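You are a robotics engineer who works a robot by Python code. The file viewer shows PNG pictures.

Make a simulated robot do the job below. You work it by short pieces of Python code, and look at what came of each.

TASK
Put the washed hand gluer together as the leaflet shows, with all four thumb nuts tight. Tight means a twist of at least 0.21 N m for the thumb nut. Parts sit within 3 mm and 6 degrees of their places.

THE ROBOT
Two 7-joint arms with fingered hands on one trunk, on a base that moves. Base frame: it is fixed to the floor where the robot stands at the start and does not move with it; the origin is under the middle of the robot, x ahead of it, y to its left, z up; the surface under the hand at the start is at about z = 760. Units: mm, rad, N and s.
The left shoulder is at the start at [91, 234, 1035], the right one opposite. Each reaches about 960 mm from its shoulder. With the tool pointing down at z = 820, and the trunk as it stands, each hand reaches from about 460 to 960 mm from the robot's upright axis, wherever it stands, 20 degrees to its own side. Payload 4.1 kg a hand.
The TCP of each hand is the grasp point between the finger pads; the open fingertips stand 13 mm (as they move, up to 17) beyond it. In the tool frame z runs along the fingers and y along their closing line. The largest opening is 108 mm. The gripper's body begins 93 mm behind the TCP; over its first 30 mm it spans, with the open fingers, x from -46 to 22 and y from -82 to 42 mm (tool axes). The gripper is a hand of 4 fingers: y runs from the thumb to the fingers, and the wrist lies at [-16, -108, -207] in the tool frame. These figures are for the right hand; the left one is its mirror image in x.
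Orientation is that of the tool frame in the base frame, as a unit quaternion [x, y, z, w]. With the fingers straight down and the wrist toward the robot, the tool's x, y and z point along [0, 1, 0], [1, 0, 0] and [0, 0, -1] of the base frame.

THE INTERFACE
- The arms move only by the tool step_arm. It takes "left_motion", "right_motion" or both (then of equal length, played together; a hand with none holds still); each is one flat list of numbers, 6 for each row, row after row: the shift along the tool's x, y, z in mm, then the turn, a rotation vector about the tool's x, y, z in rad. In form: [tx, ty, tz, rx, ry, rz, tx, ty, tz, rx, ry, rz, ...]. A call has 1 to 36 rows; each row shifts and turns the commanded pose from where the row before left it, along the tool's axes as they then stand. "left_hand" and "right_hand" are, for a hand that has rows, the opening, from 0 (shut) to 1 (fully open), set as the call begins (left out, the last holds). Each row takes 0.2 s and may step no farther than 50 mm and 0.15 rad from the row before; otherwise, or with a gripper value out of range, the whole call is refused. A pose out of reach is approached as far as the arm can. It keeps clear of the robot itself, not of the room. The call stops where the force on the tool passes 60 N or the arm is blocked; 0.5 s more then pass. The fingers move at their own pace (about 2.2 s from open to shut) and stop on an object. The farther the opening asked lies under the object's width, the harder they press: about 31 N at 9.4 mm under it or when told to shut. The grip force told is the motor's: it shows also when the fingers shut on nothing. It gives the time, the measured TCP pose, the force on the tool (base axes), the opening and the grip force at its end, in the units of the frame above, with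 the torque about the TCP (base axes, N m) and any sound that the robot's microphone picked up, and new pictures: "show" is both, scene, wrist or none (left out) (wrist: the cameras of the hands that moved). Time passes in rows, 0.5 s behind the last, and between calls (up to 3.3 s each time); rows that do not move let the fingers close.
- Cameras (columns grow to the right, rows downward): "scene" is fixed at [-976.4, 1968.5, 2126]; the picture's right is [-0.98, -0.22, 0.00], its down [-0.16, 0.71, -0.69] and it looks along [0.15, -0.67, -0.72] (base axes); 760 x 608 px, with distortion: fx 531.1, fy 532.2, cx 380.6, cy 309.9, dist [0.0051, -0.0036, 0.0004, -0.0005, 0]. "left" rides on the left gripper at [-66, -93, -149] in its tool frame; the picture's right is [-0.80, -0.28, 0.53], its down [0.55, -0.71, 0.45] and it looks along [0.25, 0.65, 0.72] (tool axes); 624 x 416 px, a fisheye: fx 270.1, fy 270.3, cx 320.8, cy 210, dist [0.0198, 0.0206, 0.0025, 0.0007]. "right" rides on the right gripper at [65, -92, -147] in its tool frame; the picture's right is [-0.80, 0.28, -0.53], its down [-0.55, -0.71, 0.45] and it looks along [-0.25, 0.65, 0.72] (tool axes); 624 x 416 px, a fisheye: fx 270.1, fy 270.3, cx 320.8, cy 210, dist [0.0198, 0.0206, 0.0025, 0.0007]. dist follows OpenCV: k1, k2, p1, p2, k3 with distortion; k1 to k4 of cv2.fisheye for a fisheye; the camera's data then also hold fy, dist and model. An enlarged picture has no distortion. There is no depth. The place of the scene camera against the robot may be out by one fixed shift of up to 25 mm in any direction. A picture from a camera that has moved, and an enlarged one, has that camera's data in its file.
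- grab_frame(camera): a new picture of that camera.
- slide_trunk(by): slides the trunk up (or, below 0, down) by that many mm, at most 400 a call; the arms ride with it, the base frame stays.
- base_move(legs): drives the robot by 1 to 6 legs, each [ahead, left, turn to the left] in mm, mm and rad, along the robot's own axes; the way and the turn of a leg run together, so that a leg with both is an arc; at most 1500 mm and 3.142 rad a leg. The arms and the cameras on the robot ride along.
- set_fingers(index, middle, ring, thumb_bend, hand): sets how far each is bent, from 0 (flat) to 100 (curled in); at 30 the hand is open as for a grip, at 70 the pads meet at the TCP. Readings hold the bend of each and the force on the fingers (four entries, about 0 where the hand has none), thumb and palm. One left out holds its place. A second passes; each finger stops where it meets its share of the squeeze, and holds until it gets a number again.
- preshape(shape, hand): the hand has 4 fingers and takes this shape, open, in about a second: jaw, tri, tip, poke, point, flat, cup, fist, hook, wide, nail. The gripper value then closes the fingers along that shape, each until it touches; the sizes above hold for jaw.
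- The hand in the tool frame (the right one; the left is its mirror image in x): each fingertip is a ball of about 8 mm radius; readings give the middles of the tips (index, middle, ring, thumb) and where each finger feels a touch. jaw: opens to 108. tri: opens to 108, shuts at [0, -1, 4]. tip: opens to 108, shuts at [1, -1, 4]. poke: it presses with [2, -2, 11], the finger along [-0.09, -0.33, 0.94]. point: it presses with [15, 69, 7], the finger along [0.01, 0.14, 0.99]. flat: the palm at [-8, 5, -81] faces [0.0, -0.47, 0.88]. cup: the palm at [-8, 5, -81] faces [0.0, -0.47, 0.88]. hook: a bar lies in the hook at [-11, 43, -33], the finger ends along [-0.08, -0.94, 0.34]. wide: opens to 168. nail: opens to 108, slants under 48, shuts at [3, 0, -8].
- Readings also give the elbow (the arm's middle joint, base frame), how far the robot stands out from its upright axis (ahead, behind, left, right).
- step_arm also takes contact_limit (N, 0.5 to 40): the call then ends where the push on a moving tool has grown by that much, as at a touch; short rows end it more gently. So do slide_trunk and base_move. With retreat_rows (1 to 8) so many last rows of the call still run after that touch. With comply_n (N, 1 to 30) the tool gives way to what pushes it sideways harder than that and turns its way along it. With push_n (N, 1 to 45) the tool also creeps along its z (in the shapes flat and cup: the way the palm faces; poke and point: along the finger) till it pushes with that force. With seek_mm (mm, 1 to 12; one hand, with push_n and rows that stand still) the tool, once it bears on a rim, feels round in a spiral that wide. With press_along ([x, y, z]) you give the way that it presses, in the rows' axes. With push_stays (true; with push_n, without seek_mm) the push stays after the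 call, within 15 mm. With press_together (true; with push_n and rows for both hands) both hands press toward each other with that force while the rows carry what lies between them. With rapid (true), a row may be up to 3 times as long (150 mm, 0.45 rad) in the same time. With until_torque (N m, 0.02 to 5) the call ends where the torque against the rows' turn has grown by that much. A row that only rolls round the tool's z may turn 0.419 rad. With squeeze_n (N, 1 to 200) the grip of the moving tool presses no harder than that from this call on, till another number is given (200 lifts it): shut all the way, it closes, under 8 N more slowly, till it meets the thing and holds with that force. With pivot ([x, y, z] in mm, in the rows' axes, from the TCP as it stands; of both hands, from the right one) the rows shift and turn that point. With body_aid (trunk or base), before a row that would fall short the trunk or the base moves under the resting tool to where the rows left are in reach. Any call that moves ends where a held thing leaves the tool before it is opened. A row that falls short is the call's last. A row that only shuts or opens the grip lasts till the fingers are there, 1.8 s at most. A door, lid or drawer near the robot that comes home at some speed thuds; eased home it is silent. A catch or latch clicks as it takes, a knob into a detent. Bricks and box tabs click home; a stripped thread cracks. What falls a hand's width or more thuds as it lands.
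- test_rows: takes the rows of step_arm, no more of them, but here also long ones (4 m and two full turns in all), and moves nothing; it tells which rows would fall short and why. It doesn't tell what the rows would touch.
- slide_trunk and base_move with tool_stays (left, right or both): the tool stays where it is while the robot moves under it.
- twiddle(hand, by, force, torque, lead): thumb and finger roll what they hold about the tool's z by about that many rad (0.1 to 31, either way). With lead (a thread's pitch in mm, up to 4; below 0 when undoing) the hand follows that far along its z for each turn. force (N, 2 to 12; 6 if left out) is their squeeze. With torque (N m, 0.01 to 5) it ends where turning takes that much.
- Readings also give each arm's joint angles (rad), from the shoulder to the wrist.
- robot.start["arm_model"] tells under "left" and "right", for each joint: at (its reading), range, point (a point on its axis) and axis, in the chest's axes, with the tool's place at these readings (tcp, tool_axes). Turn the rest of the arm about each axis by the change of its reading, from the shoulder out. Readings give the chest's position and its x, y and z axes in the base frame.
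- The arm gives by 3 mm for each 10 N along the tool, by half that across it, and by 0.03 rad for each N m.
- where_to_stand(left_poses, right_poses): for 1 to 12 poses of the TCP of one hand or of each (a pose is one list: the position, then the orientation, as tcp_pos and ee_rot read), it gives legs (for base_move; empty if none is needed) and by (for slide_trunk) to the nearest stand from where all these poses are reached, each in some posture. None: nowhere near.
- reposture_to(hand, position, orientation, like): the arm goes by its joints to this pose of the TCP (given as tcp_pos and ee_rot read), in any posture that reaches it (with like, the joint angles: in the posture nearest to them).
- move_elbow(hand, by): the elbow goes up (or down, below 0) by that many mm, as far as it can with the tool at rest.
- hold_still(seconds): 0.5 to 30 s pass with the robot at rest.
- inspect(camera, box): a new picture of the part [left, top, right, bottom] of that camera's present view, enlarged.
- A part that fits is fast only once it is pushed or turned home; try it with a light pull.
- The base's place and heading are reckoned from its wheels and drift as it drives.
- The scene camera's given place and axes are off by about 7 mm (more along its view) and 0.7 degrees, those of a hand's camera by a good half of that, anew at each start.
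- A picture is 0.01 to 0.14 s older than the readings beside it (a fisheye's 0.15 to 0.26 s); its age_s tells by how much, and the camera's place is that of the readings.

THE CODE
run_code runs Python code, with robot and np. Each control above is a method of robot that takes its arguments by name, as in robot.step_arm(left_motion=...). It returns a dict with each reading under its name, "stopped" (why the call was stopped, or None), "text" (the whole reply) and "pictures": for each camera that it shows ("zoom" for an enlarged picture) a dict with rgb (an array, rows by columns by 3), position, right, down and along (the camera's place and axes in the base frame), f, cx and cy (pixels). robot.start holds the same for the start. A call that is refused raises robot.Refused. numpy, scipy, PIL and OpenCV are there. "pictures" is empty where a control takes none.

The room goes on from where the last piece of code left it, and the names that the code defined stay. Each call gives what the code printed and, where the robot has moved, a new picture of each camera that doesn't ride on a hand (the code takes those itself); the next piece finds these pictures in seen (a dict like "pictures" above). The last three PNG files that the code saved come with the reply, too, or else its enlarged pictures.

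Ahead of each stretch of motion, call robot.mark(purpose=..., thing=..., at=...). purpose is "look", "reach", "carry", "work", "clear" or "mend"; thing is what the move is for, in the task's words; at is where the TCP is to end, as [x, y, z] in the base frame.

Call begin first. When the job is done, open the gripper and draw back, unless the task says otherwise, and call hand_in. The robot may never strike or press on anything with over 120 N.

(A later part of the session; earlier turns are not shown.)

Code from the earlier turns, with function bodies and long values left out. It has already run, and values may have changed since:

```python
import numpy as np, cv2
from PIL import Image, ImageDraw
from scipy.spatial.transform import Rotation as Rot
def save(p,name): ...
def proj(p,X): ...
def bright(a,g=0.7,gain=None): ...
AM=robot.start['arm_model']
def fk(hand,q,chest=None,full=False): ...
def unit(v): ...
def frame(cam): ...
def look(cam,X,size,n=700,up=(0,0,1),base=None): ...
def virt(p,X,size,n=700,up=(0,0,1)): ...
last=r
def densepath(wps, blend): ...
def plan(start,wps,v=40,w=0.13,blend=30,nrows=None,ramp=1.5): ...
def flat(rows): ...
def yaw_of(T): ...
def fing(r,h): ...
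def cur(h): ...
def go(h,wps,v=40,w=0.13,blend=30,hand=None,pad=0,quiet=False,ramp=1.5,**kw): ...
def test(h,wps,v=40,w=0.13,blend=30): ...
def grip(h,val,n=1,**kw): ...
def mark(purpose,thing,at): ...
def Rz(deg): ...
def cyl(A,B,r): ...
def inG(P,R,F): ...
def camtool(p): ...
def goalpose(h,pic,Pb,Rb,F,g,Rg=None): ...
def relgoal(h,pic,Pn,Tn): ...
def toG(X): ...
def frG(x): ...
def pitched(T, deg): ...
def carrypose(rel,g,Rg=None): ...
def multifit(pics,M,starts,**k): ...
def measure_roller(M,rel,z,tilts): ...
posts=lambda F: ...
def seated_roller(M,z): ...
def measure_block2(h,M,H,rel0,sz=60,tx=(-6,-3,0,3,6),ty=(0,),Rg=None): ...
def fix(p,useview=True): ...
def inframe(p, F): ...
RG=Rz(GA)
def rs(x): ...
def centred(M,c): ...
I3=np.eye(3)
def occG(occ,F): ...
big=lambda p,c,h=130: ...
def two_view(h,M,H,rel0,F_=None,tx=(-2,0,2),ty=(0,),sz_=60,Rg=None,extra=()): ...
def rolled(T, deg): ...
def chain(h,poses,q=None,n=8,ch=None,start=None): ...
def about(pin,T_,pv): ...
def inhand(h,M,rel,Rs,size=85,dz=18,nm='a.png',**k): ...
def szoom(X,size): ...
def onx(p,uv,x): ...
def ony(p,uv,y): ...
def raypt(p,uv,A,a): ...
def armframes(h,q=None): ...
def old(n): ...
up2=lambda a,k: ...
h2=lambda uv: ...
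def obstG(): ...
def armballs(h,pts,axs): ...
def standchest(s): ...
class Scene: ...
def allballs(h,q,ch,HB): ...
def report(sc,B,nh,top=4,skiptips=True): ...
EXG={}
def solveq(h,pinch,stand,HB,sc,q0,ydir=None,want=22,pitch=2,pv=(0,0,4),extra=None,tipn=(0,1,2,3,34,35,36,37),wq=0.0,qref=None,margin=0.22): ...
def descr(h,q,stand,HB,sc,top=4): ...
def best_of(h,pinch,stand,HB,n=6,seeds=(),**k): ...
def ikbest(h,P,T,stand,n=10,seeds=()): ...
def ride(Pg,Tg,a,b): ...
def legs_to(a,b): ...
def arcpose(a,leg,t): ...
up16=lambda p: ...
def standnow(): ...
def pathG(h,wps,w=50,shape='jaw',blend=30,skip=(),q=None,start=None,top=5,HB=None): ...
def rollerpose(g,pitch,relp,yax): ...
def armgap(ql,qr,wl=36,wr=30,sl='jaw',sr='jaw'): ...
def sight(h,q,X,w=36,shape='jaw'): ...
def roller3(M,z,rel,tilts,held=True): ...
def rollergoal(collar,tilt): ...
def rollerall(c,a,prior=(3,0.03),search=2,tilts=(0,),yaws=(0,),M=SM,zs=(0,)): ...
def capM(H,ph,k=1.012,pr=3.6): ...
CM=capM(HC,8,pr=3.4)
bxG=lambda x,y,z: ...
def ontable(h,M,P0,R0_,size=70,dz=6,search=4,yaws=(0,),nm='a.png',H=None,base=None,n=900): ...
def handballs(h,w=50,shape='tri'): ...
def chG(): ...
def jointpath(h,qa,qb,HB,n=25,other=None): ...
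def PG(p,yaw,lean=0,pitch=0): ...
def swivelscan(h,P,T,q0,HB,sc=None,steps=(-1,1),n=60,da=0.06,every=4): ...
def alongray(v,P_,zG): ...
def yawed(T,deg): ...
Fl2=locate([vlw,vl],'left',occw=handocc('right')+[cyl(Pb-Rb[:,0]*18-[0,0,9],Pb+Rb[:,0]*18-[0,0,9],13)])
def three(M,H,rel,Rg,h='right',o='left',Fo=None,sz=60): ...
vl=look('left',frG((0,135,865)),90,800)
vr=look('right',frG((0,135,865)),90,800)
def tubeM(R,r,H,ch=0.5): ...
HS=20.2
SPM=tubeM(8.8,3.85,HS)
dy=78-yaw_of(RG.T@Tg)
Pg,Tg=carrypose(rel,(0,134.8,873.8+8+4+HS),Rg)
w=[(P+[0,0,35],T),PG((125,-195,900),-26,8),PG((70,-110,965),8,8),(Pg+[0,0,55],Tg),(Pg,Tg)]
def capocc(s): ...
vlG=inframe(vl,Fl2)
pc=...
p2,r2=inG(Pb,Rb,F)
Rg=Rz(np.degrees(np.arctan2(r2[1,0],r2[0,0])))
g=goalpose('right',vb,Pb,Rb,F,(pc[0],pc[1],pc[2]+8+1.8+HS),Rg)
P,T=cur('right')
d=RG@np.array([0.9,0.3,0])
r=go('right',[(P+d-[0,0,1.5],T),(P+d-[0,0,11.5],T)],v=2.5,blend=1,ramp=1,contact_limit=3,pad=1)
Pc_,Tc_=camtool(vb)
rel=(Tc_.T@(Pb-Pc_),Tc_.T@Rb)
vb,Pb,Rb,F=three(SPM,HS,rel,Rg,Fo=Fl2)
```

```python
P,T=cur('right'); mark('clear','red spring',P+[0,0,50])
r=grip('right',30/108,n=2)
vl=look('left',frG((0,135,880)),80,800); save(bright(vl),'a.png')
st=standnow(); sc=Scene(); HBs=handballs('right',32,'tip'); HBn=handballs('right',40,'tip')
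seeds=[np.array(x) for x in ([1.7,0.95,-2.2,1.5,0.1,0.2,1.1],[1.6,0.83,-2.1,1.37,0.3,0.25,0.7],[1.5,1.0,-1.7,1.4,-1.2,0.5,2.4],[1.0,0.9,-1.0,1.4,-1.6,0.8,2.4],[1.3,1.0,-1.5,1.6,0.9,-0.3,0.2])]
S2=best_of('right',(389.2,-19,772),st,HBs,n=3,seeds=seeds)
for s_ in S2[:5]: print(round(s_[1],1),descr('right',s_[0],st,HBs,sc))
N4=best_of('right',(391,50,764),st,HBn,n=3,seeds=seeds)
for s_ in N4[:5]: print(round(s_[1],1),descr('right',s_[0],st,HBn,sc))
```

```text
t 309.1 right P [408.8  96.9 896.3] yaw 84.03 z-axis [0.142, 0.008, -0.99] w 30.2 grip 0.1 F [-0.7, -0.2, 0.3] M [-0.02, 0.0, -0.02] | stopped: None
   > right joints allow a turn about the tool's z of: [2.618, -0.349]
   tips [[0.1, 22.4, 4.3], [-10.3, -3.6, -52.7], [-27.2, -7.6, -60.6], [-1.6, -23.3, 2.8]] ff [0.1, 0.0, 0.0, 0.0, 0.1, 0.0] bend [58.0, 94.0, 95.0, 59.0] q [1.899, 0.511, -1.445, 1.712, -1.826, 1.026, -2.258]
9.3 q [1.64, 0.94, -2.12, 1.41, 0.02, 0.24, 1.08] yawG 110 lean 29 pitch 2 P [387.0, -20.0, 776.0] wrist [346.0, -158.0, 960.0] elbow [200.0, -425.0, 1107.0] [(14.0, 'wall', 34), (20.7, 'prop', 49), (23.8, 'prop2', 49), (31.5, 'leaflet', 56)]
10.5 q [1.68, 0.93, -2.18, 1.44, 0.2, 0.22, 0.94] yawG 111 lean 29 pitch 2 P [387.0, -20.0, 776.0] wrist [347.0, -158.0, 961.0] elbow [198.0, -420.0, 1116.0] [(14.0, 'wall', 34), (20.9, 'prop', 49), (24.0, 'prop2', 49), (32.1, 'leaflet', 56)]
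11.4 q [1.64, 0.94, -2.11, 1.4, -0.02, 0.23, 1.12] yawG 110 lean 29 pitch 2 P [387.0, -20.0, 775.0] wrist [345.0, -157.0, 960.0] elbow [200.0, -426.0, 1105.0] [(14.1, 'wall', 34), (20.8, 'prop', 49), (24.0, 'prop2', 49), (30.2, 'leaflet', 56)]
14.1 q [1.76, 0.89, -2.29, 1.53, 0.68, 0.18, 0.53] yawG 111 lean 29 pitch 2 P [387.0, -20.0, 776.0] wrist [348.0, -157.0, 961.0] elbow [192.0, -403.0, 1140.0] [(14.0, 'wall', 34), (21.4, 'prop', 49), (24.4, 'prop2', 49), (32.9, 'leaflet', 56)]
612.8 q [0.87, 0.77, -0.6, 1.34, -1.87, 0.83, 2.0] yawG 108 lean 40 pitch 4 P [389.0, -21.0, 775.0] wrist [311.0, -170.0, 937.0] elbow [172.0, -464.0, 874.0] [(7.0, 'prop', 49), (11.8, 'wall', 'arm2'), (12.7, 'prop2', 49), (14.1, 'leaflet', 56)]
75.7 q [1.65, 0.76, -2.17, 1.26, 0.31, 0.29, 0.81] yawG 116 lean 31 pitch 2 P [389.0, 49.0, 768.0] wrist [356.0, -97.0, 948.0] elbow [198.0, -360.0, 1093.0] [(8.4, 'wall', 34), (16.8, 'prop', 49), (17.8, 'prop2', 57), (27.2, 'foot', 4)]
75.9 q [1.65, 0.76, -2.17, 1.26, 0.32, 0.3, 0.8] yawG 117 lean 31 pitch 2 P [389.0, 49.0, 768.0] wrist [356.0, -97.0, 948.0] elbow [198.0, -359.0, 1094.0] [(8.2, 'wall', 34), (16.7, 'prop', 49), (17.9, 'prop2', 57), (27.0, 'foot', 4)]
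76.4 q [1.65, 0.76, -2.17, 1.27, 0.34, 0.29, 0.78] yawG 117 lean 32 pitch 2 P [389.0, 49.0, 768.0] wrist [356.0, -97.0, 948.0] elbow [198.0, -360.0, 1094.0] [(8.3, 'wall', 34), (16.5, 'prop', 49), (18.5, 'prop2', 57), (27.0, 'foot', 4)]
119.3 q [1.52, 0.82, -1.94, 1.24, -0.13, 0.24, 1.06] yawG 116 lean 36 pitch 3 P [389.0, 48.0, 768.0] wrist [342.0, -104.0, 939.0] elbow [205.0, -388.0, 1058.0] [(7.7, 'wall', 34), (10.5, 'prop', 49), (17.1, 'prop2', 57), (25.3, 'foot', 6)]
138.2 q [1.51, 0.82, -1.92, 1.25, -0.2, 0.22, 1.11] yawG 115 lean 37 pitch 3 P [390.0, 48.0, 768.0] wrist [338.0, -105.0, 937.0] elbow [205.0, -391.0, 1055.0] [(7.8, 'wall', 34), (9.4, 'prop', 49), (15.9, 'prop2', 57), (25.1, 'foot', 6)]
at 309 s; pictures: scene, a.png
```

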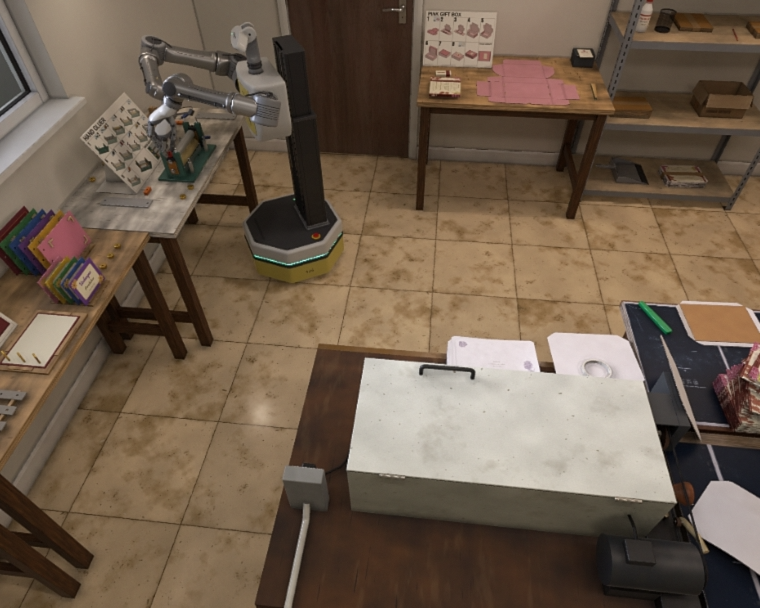

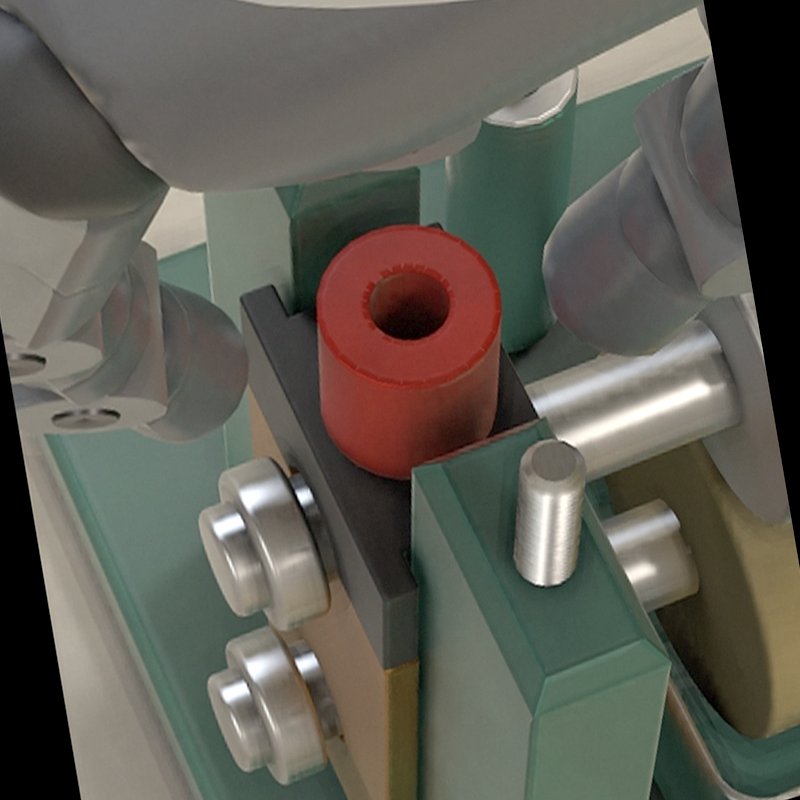

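```python
def simik(h,q,poses,W=None,bias=0.0,qpref=None,lam=1e-3,sub=3):
    ch=chG(); q=np.array(q,float); W=np.ones(7) if W is None else np.array(W,float); rg=np.array(AM[h]['range']); out=[]
    for P,T in poses:
        for it in range(sub):
            p,t,pts,axs=fk(h,q,ch,True); e=np.r_[(P-p)/300,Rot.from_matrix(T@t.T).as_rotvec()]
            J=np.vstack([np.cross(axs,p-pts).T/300,axs.T]); Jw=J*W; Jp=(W[:,None]*Jw.T)@np.linalg.inv(Jw@Jw.T+lam*np.eye(6))
            dq=Jp@e
            if bias: dq+=(np.eye(7)-Jp@J)@(bias*(qpref-q))
            q=np.clip(q+dq,rg[:,0],rg[:,1])
        out.append(q.copy())
    return np.array(out)
def posesG(start,wps,blend=30,k=2):
    Pd,Rd=densepath([start]+list(wps),blend); Rd=Rd.as_matrix(); return [(toG(Pd[i]),RG.T@Rd[i]) for i in list(range(0,len(Pd),k))+[len(Pd)-1]]
cases=[([2.201,0.541,-2.004,1.93,-0.866,1.546,0.354],PG((3.4,-137.9,877.6),-89.7,-7),[PG((3.4,-137.9,952),-89.7,-7),PG((60,-290,965),-170,0),PG((210,-325,925),-245,14),PG((305,-275,885),-272,22,2)],[1.932,1.667,-2.138,1.906,-1.056,0.456,2.253]),
([1.932,1.667,-2.138,1.906,-1.056,0.456,2.253],PG((305,-275,885),-272,22,2),[PG((345,-215,850),-279,23,2),PG((377,-133,806),-283,24,2)],[2.025,1.023,-2.477,1.59,-1.319,0.091,3.023]),
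([1.918,1.0,-2.419,1.546,-1.312,0.051,2.951],PG((379,-123,770),-280,24,2),[PG((379,-123,798),-278,24,2),PG((368,-155,828),-275,24,2),PG((325,-235,850),-266,24,2),PG((190,-300,840),-222,24,2),PG((70,-305,792),-180,24,2),PG((70,-305,775),-180,24,2)],[1.286,1.609,-1.747,2.126,-0.747,1.052,0.668]),
([1.6,1.037,-1.765,2.211,-1.403,1.735,0.346],PG((70,-304,771),-87.4),[PG((70,-304,816),-87.4),PG((50,-275,930),-62),PG((5,-120,965),0),PG((0,135,956),89.5),PG((0,135,916),89.5)],[1.756,0.567,-1.323,1.641,-1.607,0.948,-2.655]),
([1.719,0.555,-1.361,1.672,-1.703,0.908,-2.595],PG((0,135,878),89.2),[PG((0,135,950),89.2),PG((35,-40,962),25,4),PG((105,-195,935),-22,8),PG((140,-200,850),-30,8)],None)]
for qa,s0,w_,qb in cases[:4]:
    for W in (None,[1,1,1,1,2,2,2],[1,1,1,1,4,4,4]):
        print(np.round(simik('right',qa,posesG(s0,w_,50),W)[-1],2),end=' ')
    print('real',qb)
for s_,HB_ in ((S2[0][0],HBs),(N4[0][0],HBn)):
    P_,T_=fk('right',s_,standchest(st)); print(np.round(P_)); swivelscan('right',P_,T_,s_,HB_,n=22,every=3)
```

```text
[ 2.24  1.6  -2.57  1.92 -0.8   0.32  2.04] [ 2.14  1.63 -2.41  1.9  -0.92  0.38  2.14] [ 2.09  1.64 -2.34  1.9  -0.96  0.4   2.17] real [1.932, 1.667, -2.138, 1.906, -1.056, 0.456, 2.253]
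[ 1.98  1.05 -2.4   1.57 -1.31  0.13  2.96] [ 1.88  1.12 -2.2   1.57 -1.5   0.26  3.  ] [ 1.84  1.14 -2.14  1.57 -1.54  0.3   3.  ] real [2.025, 1.023, -2.477, 1.59, -1.319, 0.091, 3.023]
[ 1.28  1.61 -1.73  2.11 -0.73  1.07  0.65] [ 1.6   1.59 -2.13  2.12 -0.65  0.99  0.54] [ 1.76  1.56 -2.33  2.13 -0.59  0.95  0.47] real [1.286, 1.609, -1.747, 2.126, -0.747, 1.052, 0.668]
[ 1.67  0.53 -1.19  1.61 -1.67  1.08 -2.69] [ 1.82  0.58 -1.41  1.62 -1.53  0.89 -2.68] [ 1.89  0.58 -1.5   1.62 -1.46  0.81 -2.69] real [1.756, 0.567, -1.323, 1.641, -1.607, 0.948, -2.655]
[387. -20. 776.]
-21 [2.04, 0.54, -2.83, 1.6, 1.69, 0.56, -0.06] m -0.27 [137, -274, 1207] -4 leaflet 3
-18 [1.98, 0.69, -2.63, 1.61, 1.55, 0.37, -0.08] m -0.06 [161, -325, 1196] 2 leaflet 3
-15 [1.89, 0.81, -2.44, 1.61, 1.35, 0.22, -0.01] m 0.12 [178, -367, 1175] 10 leaflet 2
-12 [1.82, 0.86, -2.34, 1.59, 1.08, 0.16, 0.18] m 0.22 [187, -390, 1156] 23 leaflet 2
-9 [1.78, 0.89, -2.29, 1.56, 0.81, 0.16, 0.4] m 0.27 [191, -402, 1143] 32 leaflet 1
-6 [1.73, 0.91, -2.25, 1.51, 0.55, 0.17, 0.63] m 0.32 [195, -411, 1132] 34 leaflet 0
-3 [1.69, 0.92, -2.19, 1.46, 0.28, 0.2, 0.86] m 0.37 [197, -418, 1120] 34 leaflet 0
0 [1.64, 0.94, -2.12, 1.41, 0.02, 0.24, 1.08] m 0.45 [200, -425, 1107] 31 wall 1
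3 [1.59, 0.95, -2.02, 1.35, -0.23, 0.29, 1.29] m 0.55 [202, -432, 1092] 17 wall 2
6 [1.52, 0.96, -1.88, 1.3, -0.49, 0.35, 1.48] m 0.68 [204, -439, 1073] 4 wall 2
9 [1.44, 0.96, -1.71, 1.26, -0.73, 0.43, 1.64] m 0.85 [205, -446, 1051] -5 wall 2
12 [1.34, 0.95, -1.51, 1.23, -0.96, 0.53, 1.76] m 1.06 [205, -452, 1024] -12 wall 2
15 [1.23, 0.92, -1.28, 1.2, -1.18, 0.64, 1.85] m 1.15 [203, -456, 993] -16 wall 2
18 [1.12, 0.88, -1.04, 1.19, -1.37, 0.76, 1.9] m 1.10 [198, -455, 958] -19 wall 2
21 [1.02, 0.8, -0.8, 1.18, -1.56, 0.9, 1.91] m 1.09 [190, -448, 921] -19 wall 2
[389.  49. 768.]
-15 [1.96, 0.45, -2.79, 1.41, 1.57, 0.58, 0.05] m -0.23 [138, -242, 1171] -33 leaflet 4
-12 [1.9, 0.57, -2.6, 1.41, 1.37, 0.42, 0.08] m -0.03 [161, -285, 1161] -24 leaflet 4
-9 [1.83, 0.66, -2.44, 1.39, 1.12, 0.32, 0.21] m 0.13 [178, -317, 1143] -9 leaflet 4
-6 [1.76, 0.71, -2.33, 1.36, 0.85, 0.28, 0.39] m 0.23 [187, -337, 1125] 7 leaflet 4
-3 [1.71, 0.74, -2.25, 1.32, 0.58, 0.28, 0.6] m 0.32 [194, -350, 1109] 21 leaflet 4
0 [1.65, 0.76, -2.16, 1.26, 0.31, 0.29, 0.81] m 0.40 [198, -360, 1093] 24 wall 0
3 [1.6, 0.78, -2.06, 1.2, 0.04, 0.33, 1.01] m 0.50 [201, -369, 1077] 19 wall 2
6 [1.53, 0.79, -1.94, 1.15, -0.22, 0.38, 1.2] m 0.63 [204, -376, 1058] 6 wall 2
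9 [1.46, 0.79, -1.78, 1.09, -0.48, 0.44, 1.36] m 0.78 [205, -382, 1038] -5 wall 2
12 [1.38, 0.78, -1.6, 1.05, -0.73, 0.52, 1.5] m 0.97 [205, -387, 1014] -13 wall 2
15 [1.3, 0.76, -1.39, 1.01, -0.97, 0.61, 1.6] m 0.98 [203, -390, 988] -19 wall 2
18 [1.21, 0.73, -1.16, 0.99, -1.2, 0.72, 1.67] m 0.96 [199, -389, 959] -22 wall 2
21 [1.13, 0.67, -0.92, 0.98, -1.41, 0.83, 1.71] m 0.94 [191, -384, 929] -24 wall 2
at 309 s; pictures: none, as the robot has not moved
```

```python
def simpath(h,wps,HB,q=None,start=None,blend=30,skip=(),top=5,trace=0,**k):
    q=np.array(last[h+'_joint angles']) if q is None else q; ps=posesG(cur(h) if start is None else start,wps,blend); Q=simik(h,q,ps,**k); sc_=Scene(skip); best={}; rg=np.array(AM[h]['range']); ch=chG(); em=0
    for i,(q,(P,T)) in enumerate(zip(Q,ps)):
        p,t,B,pts=allballs(h,q,ch,HB); em=max(em,np.linalg.norm(p-P)); rep=report(sc_,B,len(HB),7)
        for d,n,j in rep:
            if n not in best or d<best[n][0]: best[n]=(d,n,j,np.round(P).astype(int).tolist())
        if trace and i%trace==0: print('  ',np.round(P).astype(int),np.round(q,2),rep[:2])
    print('clear',sorted(best.values(),key=lambda t:t[0])[:top],'margin %.2f err %.1f'%(np.minimum(Q-rg[:,0],rg[:,1]-Q).min(),em),np.round(Q[-1],2)); return Q[-1]
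EXG['nut4']=bxG((377,405),(36,64),(757,770))
P,T=cur('right'); up=(P+[0,0,55],T)
qup=simik('right',last['right_joint angles'],posesG((P,T),[up]))[-1]
for l1,l2,ys in ((0,14,-250),(10,25,-250),(20,32,-245),(25,35,-240)):
    wa=[PG((20,0,965),10,5),PG((40,-200,965),-85,l1/2),PG((130,-310,945),-175,l1),PG((250,-320,900),ys+15,l2),PG((345,-235,850),ys,29,2)]
    qs=simpath('right',wa,HBs,q=qup,start=up,blend=60,top=3)
    wb=[PG((380,-140,822),-250,29,2),PG((386,-45,800),-250,29,2),PG((387,-20,795),-250,29,2),PG((387,-20,776),-250,29,2)]
    simpath('right',wb,HBs,q=qs,start=wa[-1],blend=30,top=5,skip=('table',))
```

```text
clear [(23.3, 'stud+1+1', 0, [6, 114, 950]), (35.4, 'stud-1+1', 34, [4, 134, 947]), (36.2, 'stud+1-1', 34, [37, -160, 965])] margin 0.15 err 0.0 [ 1.76  1.52 -2.16  1.78 -0.34  0.41  1.19]
clear [(14.0, 'wall', 34, [387, -21, 790]), (20.7, 'prop', 49, [387, -20, 776]), (22.1, 'nut4', 1, [387, -20, 776]), (22.6, 'leaflet', 56, [387, -30, 797]), (23.7, 'prop2', 49, [387, -20, 782])] margin 0.40 err 0.0 [ 1.61  0.94 -2.05  1.36 -0.16  0.28  1.22]
clear [(23.3, 'stud+1+1', 0, [6, 114, 950]), (35.4, 'stud-1+1', 34, [4, 134, 947]), (36.7, 'stud+1-1', 34, [37, -160, 965])] margin 0.14 err 0.0 [ 1.77  1.52 -2.17  1.78 -0.32  0.41  1.18]
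clear [(14.0, 'wall', 34, [387, -21, 790]), (20.7, 'prop', 49, [387, -20, 776]), (22.1, 'nut4', 1, [387, -20, 776]), (22.6, 'leaflet', 56, [387, -30, 797]), (23.7, 'prop2', 49, [387, -20, 782])] margin 0.39 err 0.0 [ 1.61  0.94 -2.06  1.37 -0.14  0.28  1.21]
clear [(23.3, 'stud+1+1', 0, [6, 114, 950]), (35.4, 'stud-1+1', 34, [4, 134, 947]), (37.2, 'stud+1-1', 34, [37, -160, 965])] margin 0.13 err 0.0 [ 1.76  1.51 -2.18  1.75 -0.25  0.49  1.05]
clear [(14.0, 'wall', 34, [387, -21, 790]), (20.7, 'prop', 49, [387, -20, 776]), (22.1, 'nut4', 1, [387, -20, 776]), (22.6, 'leaflet', 56, [387, -30, 797]), (23.7, 'prop2', 49, [387, -20, 782])] margin 0.39 err 0.0 [ 1.63  0.94 -2.09  1.38 -0.07  0.27  1.16]
clear [(23.3, 'stud+1+1', 0, [6, 114, 950]), (35.4, 'stud-1+1', 34, [4, 134, 947]), (37.4, 'stud+1-1', 34, [37, -160, 965])] margin 0.12 err 0.0 [ 1.76  1.49 -2.18  1.71 -0.2   0.57  0.94]
clear [(14.0, 'wall', 34, [387, -21, 790]), (20.7, 'prop', 49, [387, -20, 776]), (22.1, 'nut4', 1, [387, -20, 776]), (22.6, 'leaflet', 56, [387, -30, 797]), (23.7, 'prop2', 49, [387, -20, 782])] margin 0.39 err 0.0 [ 1.64  0.94 -2.11  1.39 -0.02  0.26  1.12]
at 309 s; pictures: none, as the robot has not moved
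```

```python
wa=[up,PG((20,0,965),10,5),PG((40,-200,965),-85,12),PG((130,-310,945),-175,24),PG((250,-320,900),-228,33),PG((350,-225,848),-244,30,2)]
rows=plan(cur('right'),wa,40,0.148,[22,60,60,60,60]); print(len(rows))
print(robot.test_rows(right_motion=flat(plan(cur('right'),wa,60,0.22,[22,60,60,60,60])))['text'])
mark('reach','second red spring',frG((387,-20,776)))
r=go('right',wa,w=0.148,blend=[22,60,60,60,60],pad=1,hand=33/108); fing(r,'right')
wb=[PG((380,-140,822),-250,29,2),PG((386,-45,800),-250,29,2),PG((387,-20,795),-250,29,2),PG((387,-20,776),-250,29,2)]
simpath('right',wb,HBs,blend=30,top=5,skip=('table',))
f=frame('right'); save(bright(f),'b.png')
v,Ps3,_=ontable('right',SPM,frG((389.2,-19,777.3)),np.eye(3),size=70,dz=8,search=6,nm='a.png')
```

```text
43
every row is in reach
right fingertips at the last pose, as now bent (base frame): [[783.0, -201.0, 849.0], [783.0, -236.0, 903.0], [795.0, -234.0, 917.0], [809.0, -240.0, 849.0]]
t 318.9 right P [ 793.  -225.6  852.4] yaw 123.18 z-axis [0.4, 0.292, -0.869] w 32.7 grip 0.1 F [-0.4, 0.1, 0.8] M [-0.03, -0.01, -0.03] | stopped: None
   > right joints allow a turn about the tool's z of: [3.142, -4.538]
   rows 44 err [ 1.37 -2.18 -0.13] [-4.3  4.8  0.9]
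   tips [[-0.3, 24.6, 5.3], [-9.6, -3.7, -50.6], [-27.2, -7.6, -60.6], [-2.0, -25.2, 3.2]] ff [0.0, 0.0, 0.1, 0.0, 0.0, 0.0] bend [57.0, 93.0, 95.0, 58.0] q [1.714, 1.499, -2.101, 1.73, -0.297, 0.499, 1.075]
clear [(14.0, 'wall', 34, [387, -21, 790]), (20.7, 'prop', 49, [387, -20, 776]), (22.1, 'nut4', 1, [387, -20, 776]), (22.6, 'leaflet', 56, [387, -30, 797]), (23.7, 'prop2', 49, [387, -20, 782])] margin 0.46 err 0.0 [ 1.62  0.94 -2.07  1.37 -0.15  0.28  1.22]
<string>:28: RuntimeWarning: Mean of empty slice.
Traceback (most recent call last):
  File "code226", line 9, in <module>
    v,Ps3,_=ontable('right',SPM,frG((389.2,-19,777.3)),np.eye(3),size=70,dz=8,search=6,nm='a.png')
            ~~~~~~~^^^^^^^^^^^^^^^^^^^^^^^^^^^^^^^^^^^^^^^^^^^^^^^^^^^^^^^^^^^^^^^^^^^^^^^^^^^^^^^
  File "code178", line 9, in ontable
    P_,R_=multifit(v,M,[(P0,Rz(a)@R0_) for a in yaws],prior=(2,[0.003,0.003,0.05]),search=search,depth=2,occw=handocc(h))
          ~~~~~~~~^^^^^^^^^^^^^^^^^^^^^^^^^^^^^^^^^^^^^^^^^^^^^^^^^^^^^^^^^^^^^^^^^^^^^^^^^^^^^^^^^^^^^^^^^^^^^^^^^^^^^^^
  File "code89", line 7, in multifit
    P,R=edgefit(pics,M,P0,R0_,quiet=True,**k)
        ~~~~~~~^^^^^^^^^^^^^^^^^^^^^^^^^^^^^^
ValueError: cannot convert float NaN to integer
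at 319 s; pictures: scene, b.png
```

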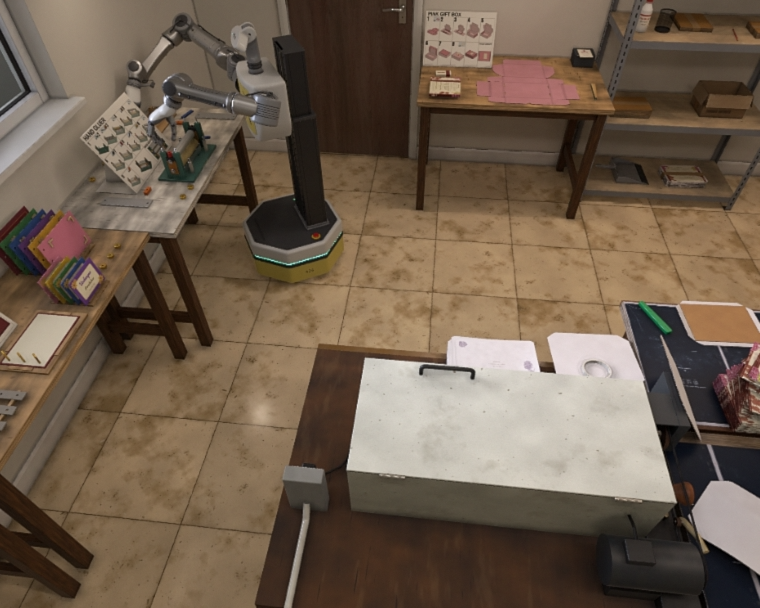

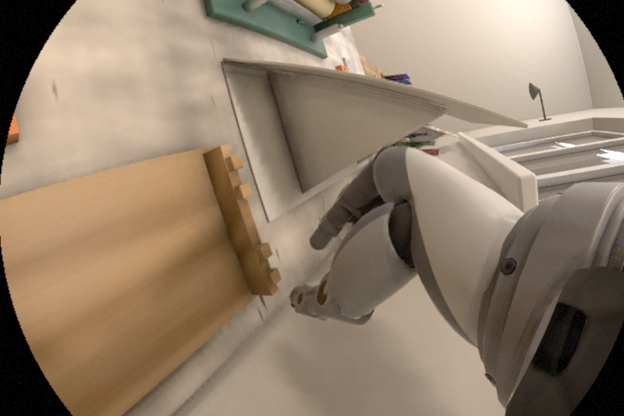

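```python
def boxsegs(o):
    c,R,hf=o; S=[]
    import itertools
    for ax in range(3):
        a,b=[i for i in range(3) if i!=ax]
        for sa,sb in itertools.product((1,-1),(1,-1)):
            e=np.zeros(3); e[a]=sa*hf[a]; e[b]=sb*hf[b]; d=np.zeros(3); d[ax]=hf[ax]
            S.append([frG(c+R@(e+d*t)) for t in np.linspace(-1,1,25)])
    return S
O=obstG(); vv=virt(fix(f),frG((300,-60,880)),420,1100)
im=Image.fromarray(bright(vv)); dr=ImageDraw.Draw(im)
for k,col in (('leaflet',(0,255,255)),('prop',(255,0,255)),('sill',(255,255,0)),('rail1',(0,255,0)),('foot',(255,128,0))):
    for S in boxsegs(O[k]):
        S=np.array(S); ok=(S-vv['position'])@vv['along']>20; q_=proj(vv,S[ok])
        if len(q_)>1: dr.line([tuple(x) for x in q_],fill=col,width=1)
q_=proj(vv,np.array([frG((422,y,757)) for y in np.linspace(-300,400,30)])); dr.line([tuple(x) for x in q_],fill=(255,0,0))
im.save('a.png')
def armtrace(h,wps,HB,blend=30,k=8,q=None,start=None):
    ps=posesG(cur(h) if start is None else start,wps,blend); Q=simik(h,last[h+'_joint angles'] if q is None else q,ps); sc_=Scene(('table',))
    for i in list(range(0,len(Q),k))+[len(Q)-1]:
        B=allballs(h,Q[i],chG(),HB)[2]; print(np.round(ps[i][0]).astype(int),np.round(Q[i],2),'arm',[(d,n) for d,n,j in report(sc_,B[len(HB):],0,2)],'hand',report(sc_,B[:len(HB)],len(HB),3))
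armtrace('right',wb,HBs,k=14)
```

```text
[ 351 -227  848] [ 1.71  1.49 -2.1   1.72 -0.29  0.5   1.07] arm [(47.5, 'wall'), (149.7, 'rail2')] hand [(39.7, 'rail1', 0), (47.7, 'wall', 34), (69.0, 'leaflet', 44)]
[ 370 -169  831] [ 1.69  1.33 -2.1   1.65 -0.25  0.39  1.15] arm [(35.2, 'wall'), (118.9, 'leaflet')] hand [(25.9, 'rail1', 34), (30.0, 'wall', 34), (54.3, 'leaflet', 49)]
[ 382 -115  816] [ 1.68  1.19 -2.1   1.56 -0.21  0.32  1.2 ] arm [(26.4, 'wall'), (70.0, 'leaflet')] hand [(19.4, 'wall', 34), (36.1, 'prop', 6), (40.3, 'prop2', 8)]
[384 -78 808] [ 1.67  1.1  -2.09  1.5  -0.19  0.3   1.22] arm [(22.8, 'wall'), (42.9, 'leaflet')] hand [(17.1, 'wall', 34), (27.2, 'prop', 49), (29.6, 'prop2', 49)]
[386 -36 798] [ 1.67  0.99 -2.09  1.41 -0.16  0.29  1.24] arm [(19.1, 'wall'), (25.7, 'leaflet')] hand [(14.7, 'wall', 34), (23.4, 'leaflet', 56), (26.5, 'prop', 49)]
[386 -33 798] [ 1.67  0.98 -2.09  1.41 -0.15  0.29  1.24] arm [(18.8, 'wall'), (25.1, 'leaflet')] hand [(14.5, 'wall', 34), (22.8, 'leaflet', 56), (26.5, 'prop', 49)]
[387 -21 789] [ 1.65  0.95 -2.08  1.38 -0.15  0.29  1.24] arm [(18.5, 'wall'), (27.7, 'leaflet')] hand [(14.0, 'wall', 34), (24.5, 'prop', 49), (24.7, 'prop2', 49)]
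[387 -20 778] [ 1.63  0.94 -2.07  1.37 -0.15  0.28  1.22] arm [(19.4, 'wall'), (33.0, 'leaflet')] hand [(14.0, 'wall', 34), (21.4, 'prop', 49), (22.9, 'nut4', 1)]
[387 -20 776] [ 1.62  0.94 -2.07  1.37 -0.15  0.28  1.22] arm [(19.6, 'wall'), (34.1, 'leaflet')] hand [(14.0, 'wall', 34), (20.7, 'prop', 49), (22.1, 'nut4', 1)]
at 319 s; pictures: a.png
```

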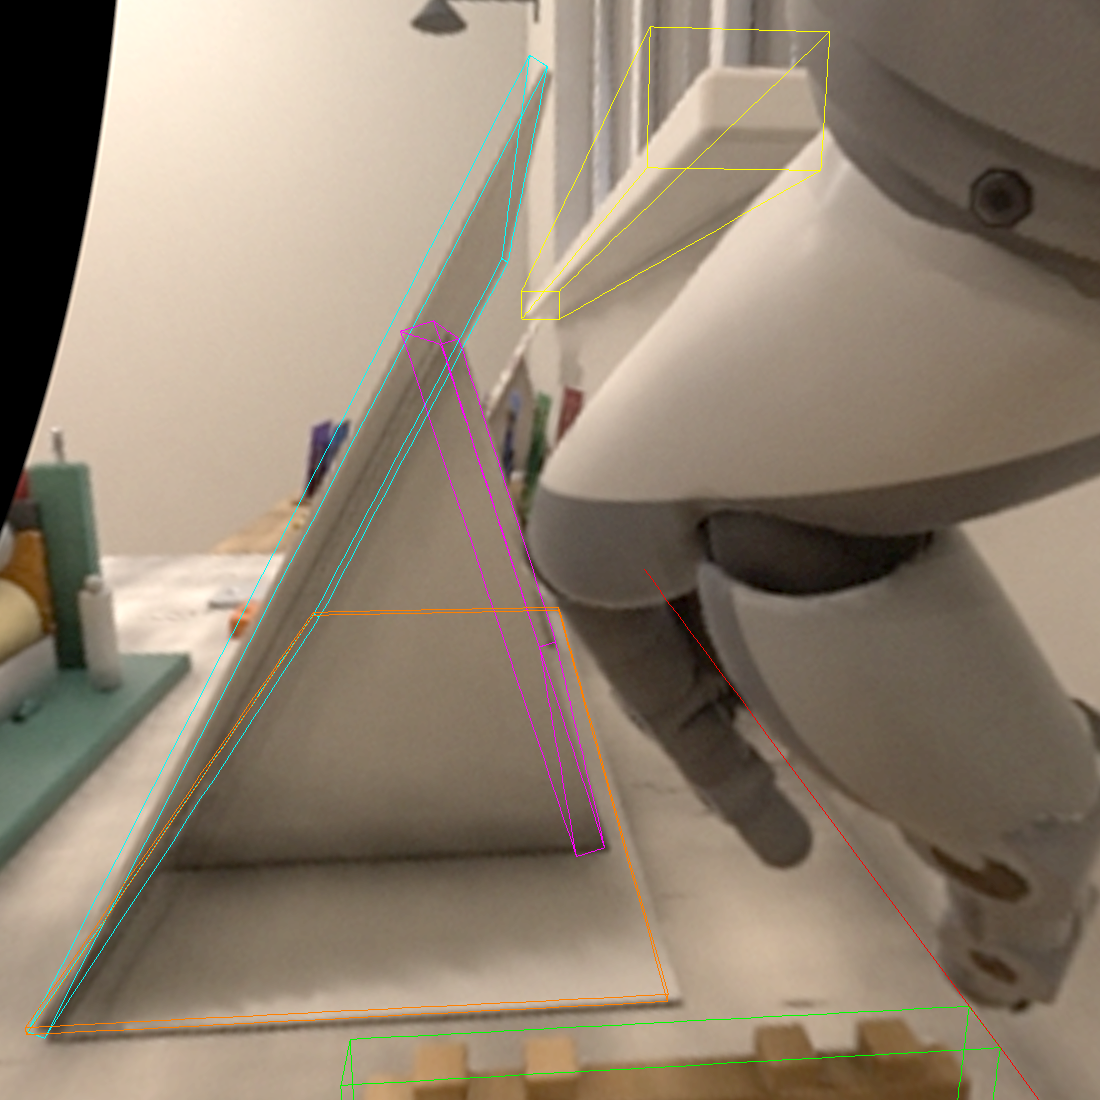

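```python
wb=[PG((377,-140,822),-249,29,2),PG((385,-50,800),-249,28.5,2),PG((386,-22,795),-249,28.5,2)]
simpath('right',wb,HBs,blend=30,top=5,skip=('table',))
r=go('right',wb,v=20,blend=30,pad=1,ramp=2); fing(r,'right')
q=np.array(r['right_joint angles']); print(descr('right',q,standnow(),HBs,Scene(),top=5))
f=frame('right'); save(bright(f),'b.png')
v,Ps3,_=ontable('right',SPM,frG((389.2,-19,777.3)),np.eye(3),size=70,dz=4,search=6,nm='a.png'); print(toG(alongray(v,Ps3,777.0)))
```

```text
clear [(14.7, 'wall', 34, [386, -24, 795]), (24.8, 'leaflet', 56, [386, -25, 796]), (25.5, 'rail1', 34, [367, -174, 832]), (26.0, 'prop', 49, [383, -73, 806]), (26.2, 'prop2', 49, [386, -24, 795])] margin 0.47 err 0.0 [ 1.66  0.95 -2.08  1.37 -0.14  0.32  1.23]
t 322.0 right P [805.8 -16.5 800.5] yaw 117.96 z-axis [0.41, 0.249, -0.877] w 32.7 grip 0.1 F [0.1, 0.5, -0.3] M [0.02, 0.01, 0.0] | stopped: None
   > right joints allow a turn about the tool's z of: [3.316, -5.061]
   rows 14 err [-0.01  1.2   0.97] [ 1.7 -1.1 -2.3]
   tips [[-0.3, 24.6, 5.3], [-9.6, -3.7, -50.6], [-27.2, -7.6, -60.6], [-2.0, -25.2, 3.2]] ff [0.0, 0.1, 0.0, 0.0, 0.0, 0.0] bend [57.0, 93.0, 95.0, 58.0] q [1.662, 0.965, -2.075, 1.389, -0.162, 0.309, 1.244]
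q [1.66, 0.96, -2.08, 1.39, -0.16, 0.31, 1.24] yawG 112 lean 29 pitch 2 P [385.0, -21.0, 800.0] wrist [348.0, -159.0, 985.0] elbow [201.0, -434.0, 1114.0] [(15.2, 'wall', 34), (20.8, 'leaflet', 56), (26.1, 'prop', 49), (26.8, 'prop2', 49), (34.2, 'nut4', 0)]
best inliers 155/187
found [808.49 -13.29 781.  ] G [389.2 -17.9 776.5] shift [-0.15  1.08 -0.83] yaw -0.00 in tool [ 6.3   0.81 18.53] pic-read [ 0.4  0.4 -0.3]
[388.79 -18.53 777.  ]
at 322 s; pictures: scene, b.png, a.png
```

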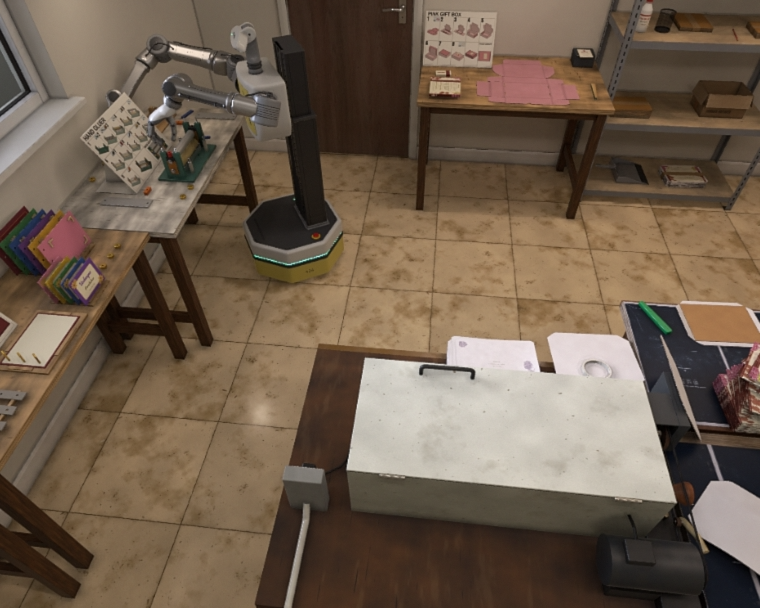

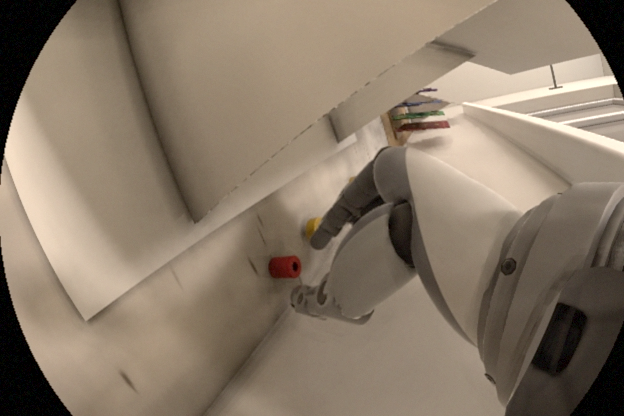

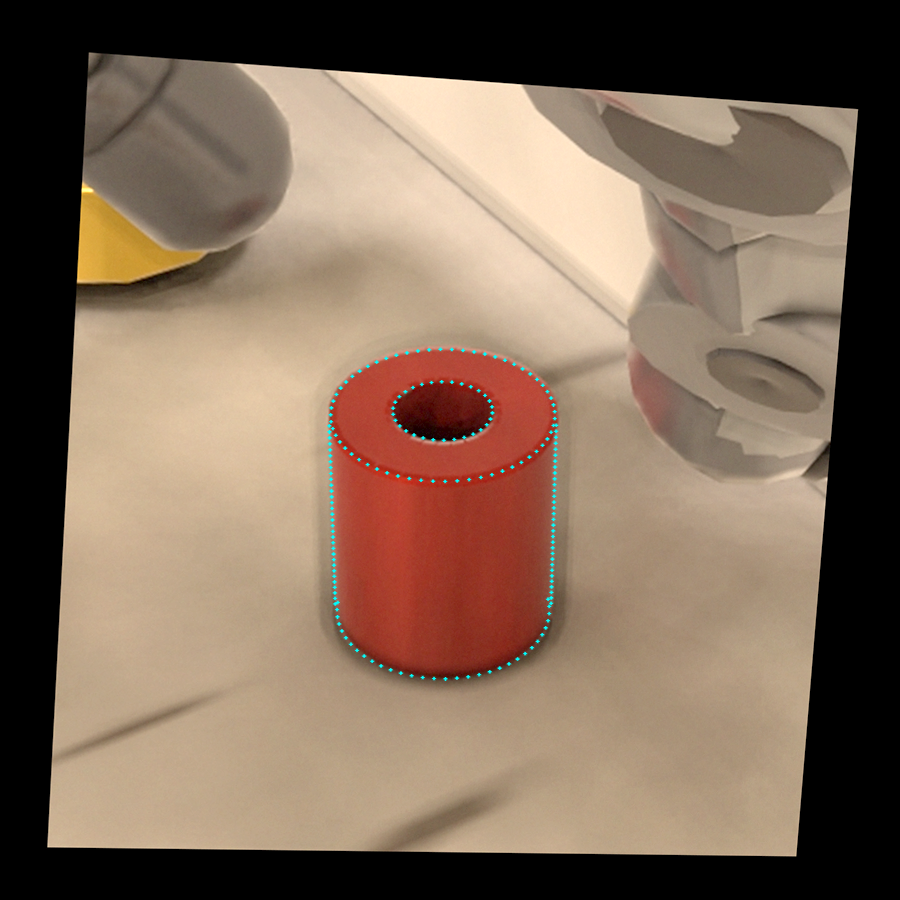

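```python
P,T=cur('right'); pv=np.array([0.3,-0.7,3.6]); d=unit(Ps3-v['position'])
g=relgoal('right',v,*about(Ps3+d*0.7-[0,0,6],camtool(v)[1],pv))
r=go('right',[g],v=6,contact_limit=3.5,pad=1); fing(r,'right')
v,Ps4,_=ontable('right',SPM,Ps3,np.eye(3),size=65,dz=5,search=4)
Pc_,Tc_=camtool(v); e=Ps4+unit(Ps4-v['position'])*0.7-(Pc_+Tc_@pv); xh=unit(np.cross(Tc_[:,1],[0,0,-1])); print('lateral',e@xh,'along',e@Tc_[:,1],'top above pinch',e[2])
```

```text
t 323.6 right P [805.9 -12.9 777.5] yaw 117.96 z-axis [0.41, 0.249, -0.877] w 32.7 grip 0.1 F [-0.2, -0.1, 0.2] M [0.01, -0.01, -0.01] | stopped: None
   > right joints allow a turn about the tool's z of: [3.316, -4.887]
   rows 7 err [-0.85  0.43 -0.66] [ 0.  0. -0.]
   tips [[-0.3, 24.6, 5.3], [-9.6, -3.7, -50.6], [-27.2, -7.6, -60.6], [-2.0, -25.2, 3.2]] ff [0.0, 0.0, 0.1, 0.0, 0.0, 0.0] bend [57.0, 93.0, 95.0, 58.0] q [1.613, 0.944, -2.049, 1.37, -0.161, 0.29, 1.218]
best inliers 117/137
found [808.57 -12.54 780.02] G [389.3 -17.2 775.5] shift [ 0.08  0.76 -0.99] yaw -0.00 in tool [-2.93 -1.98 -0.54] pic-read [-0.3  1.1  0.7]
lateral -1.3203814986013922 along -0.9437125396982754 top above pinch 4.777255654133569
at 324 s; pictures: scene, a.png
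```

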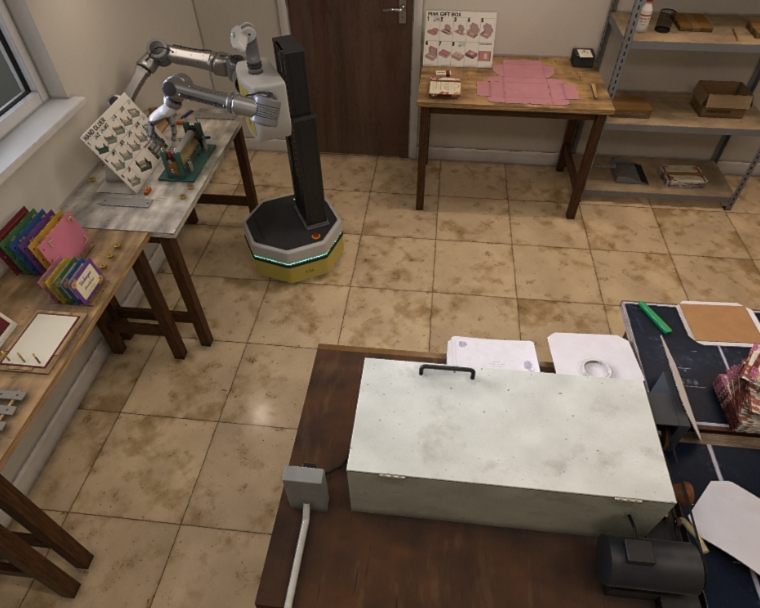

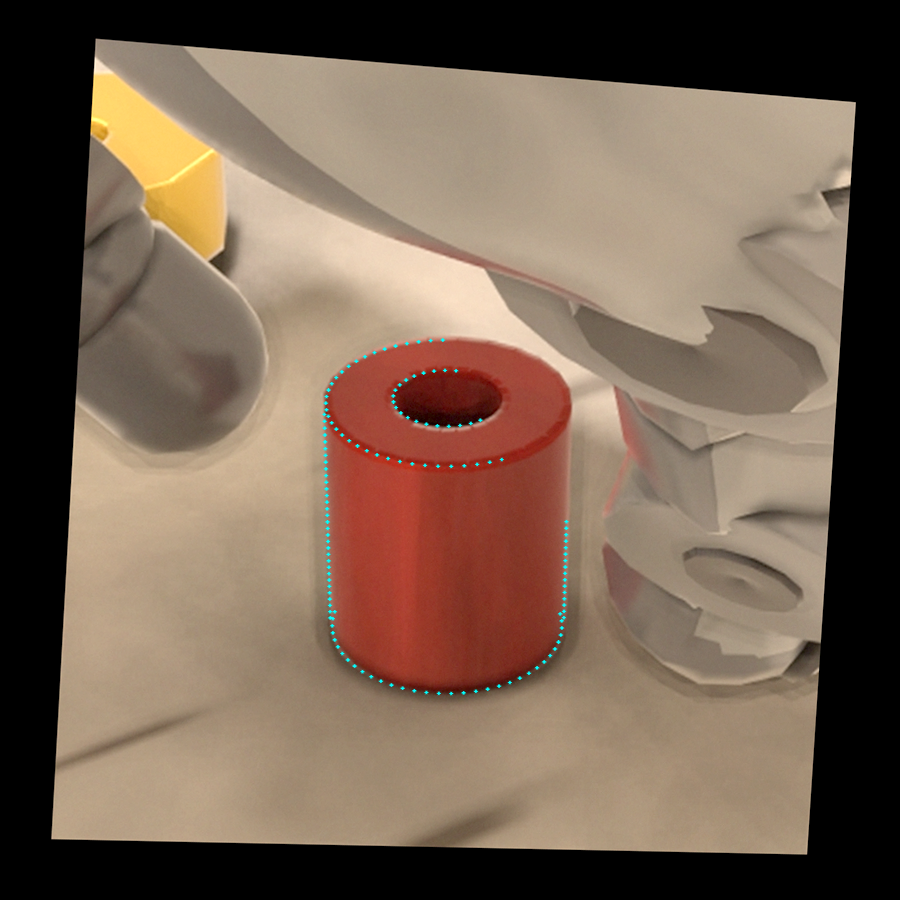

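```python
r=grip('right',0.03,n=8,squeeze_n=8); print(r['right_touch'])
v,Pt,Rt,rel=inhand('right',SPM,(-2.5,-1.5,-0.8),[np.eye(3)],size=60,dz=6)
print(np.round(Rt[:,2],3))
P,T=cur('right')
Rg=Rz(152); Pg,Tg=carrypose(rel,(0,-134.8,874.5+8+4+HS),Rg@RG.T); dy=-98-yaw_of(RG.T@Tg); Rg=Rz(152+dy)@RG.T; Pg,Tg=carrypose(rel,(0,-134.8,874.5+8+4+HS),Rg); print(toG(Pg),yaw_of(RG.T@Tg))
w=[(P+[0,0,18],T),PG((383,-70,806),-249,28.5,2),PG((374,-150,832),-249,28.5,2),PG((335,-245,860),-240,28.5,2),PG((200,-300,915),-190,28.5,2),PG((50,-215,965),-125,28.5,2),(Pg+[0,0,50],Tg),(Pg,Tg)]
simpath('right',w,handballs('right',16,'tip'),blend=[10,25,30,50,70,50,25],top=8,skip=('table',))
test('right',w,blend=[10,25,30,50,70,50,25])
```

```text
t 326.1 right P [805.9 -13.  777.4] yaw 117.96 z-axis [0.41, 0.249, -0.877] w 11.6 grip 7.9 F [-0.3, 0.2, 0.3] M [-0.03, -0.01, -0.01] | stopped: None
   > right joints allow a turn about the tool's z of: [3.316, -4.887]
   tips [[1.1, 11.3, 3.7], [-9.0, -2.7, -62.7], [-27.9, -4.6, -71.5], [-0.4, -16.9, 3.1]] ff [7.7, 0.0, 0.1, 0.0, 7.7, 0.1] bend [67.0, 100.0, 100.0, 64.0] q [1.613, 0.944, -2.051, 1.37, -0.161, 0.29, 1.218]
[[1.1, 6.5, 5.1], None, None, [0.1, -11.3, 2.5]]
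best inliers 88/106
in tool [-3.21 -2.25 -0.8 ] rot vs first [-0.53 -0.25 -0.  ]
[-0.    0.01  1.  ]
[   2.07 -137.46  904.55] -98.00000000000001
clear [(8.0, 'post+1-1', 34, [2, -137, 905]), (9.1, 'post-1-1', 34, [2, -137, 905]), (15.2, 'wall', 'arm2', [387, -18, 787]), (16.9, 'stud+1-1', 37, [2, -137, 905]), (20.0, 'prop', 49, [387, -17, 773]), (20.2, 'stud-1-1', 0, [2, -137, 921]), (23.8, 'prop2', 49, [387, -17, 773]), (23.8, 'nut4', 3, [387, -17, 773])] margin 0.18 err 0.0 [ 1.88  0.78 -1.81  1.76 -0.62  1.75  0.05]
every row is in reach
right fingertips at the last pose, as now bent (base frame): [[438.0, -186.0, 904.0], [462.0, -170.0, 967.0], [450.0, -167.0, 983.0], [438.0, -158.0, 904.0]]
at 326 s; pictures: scene, a.png
```

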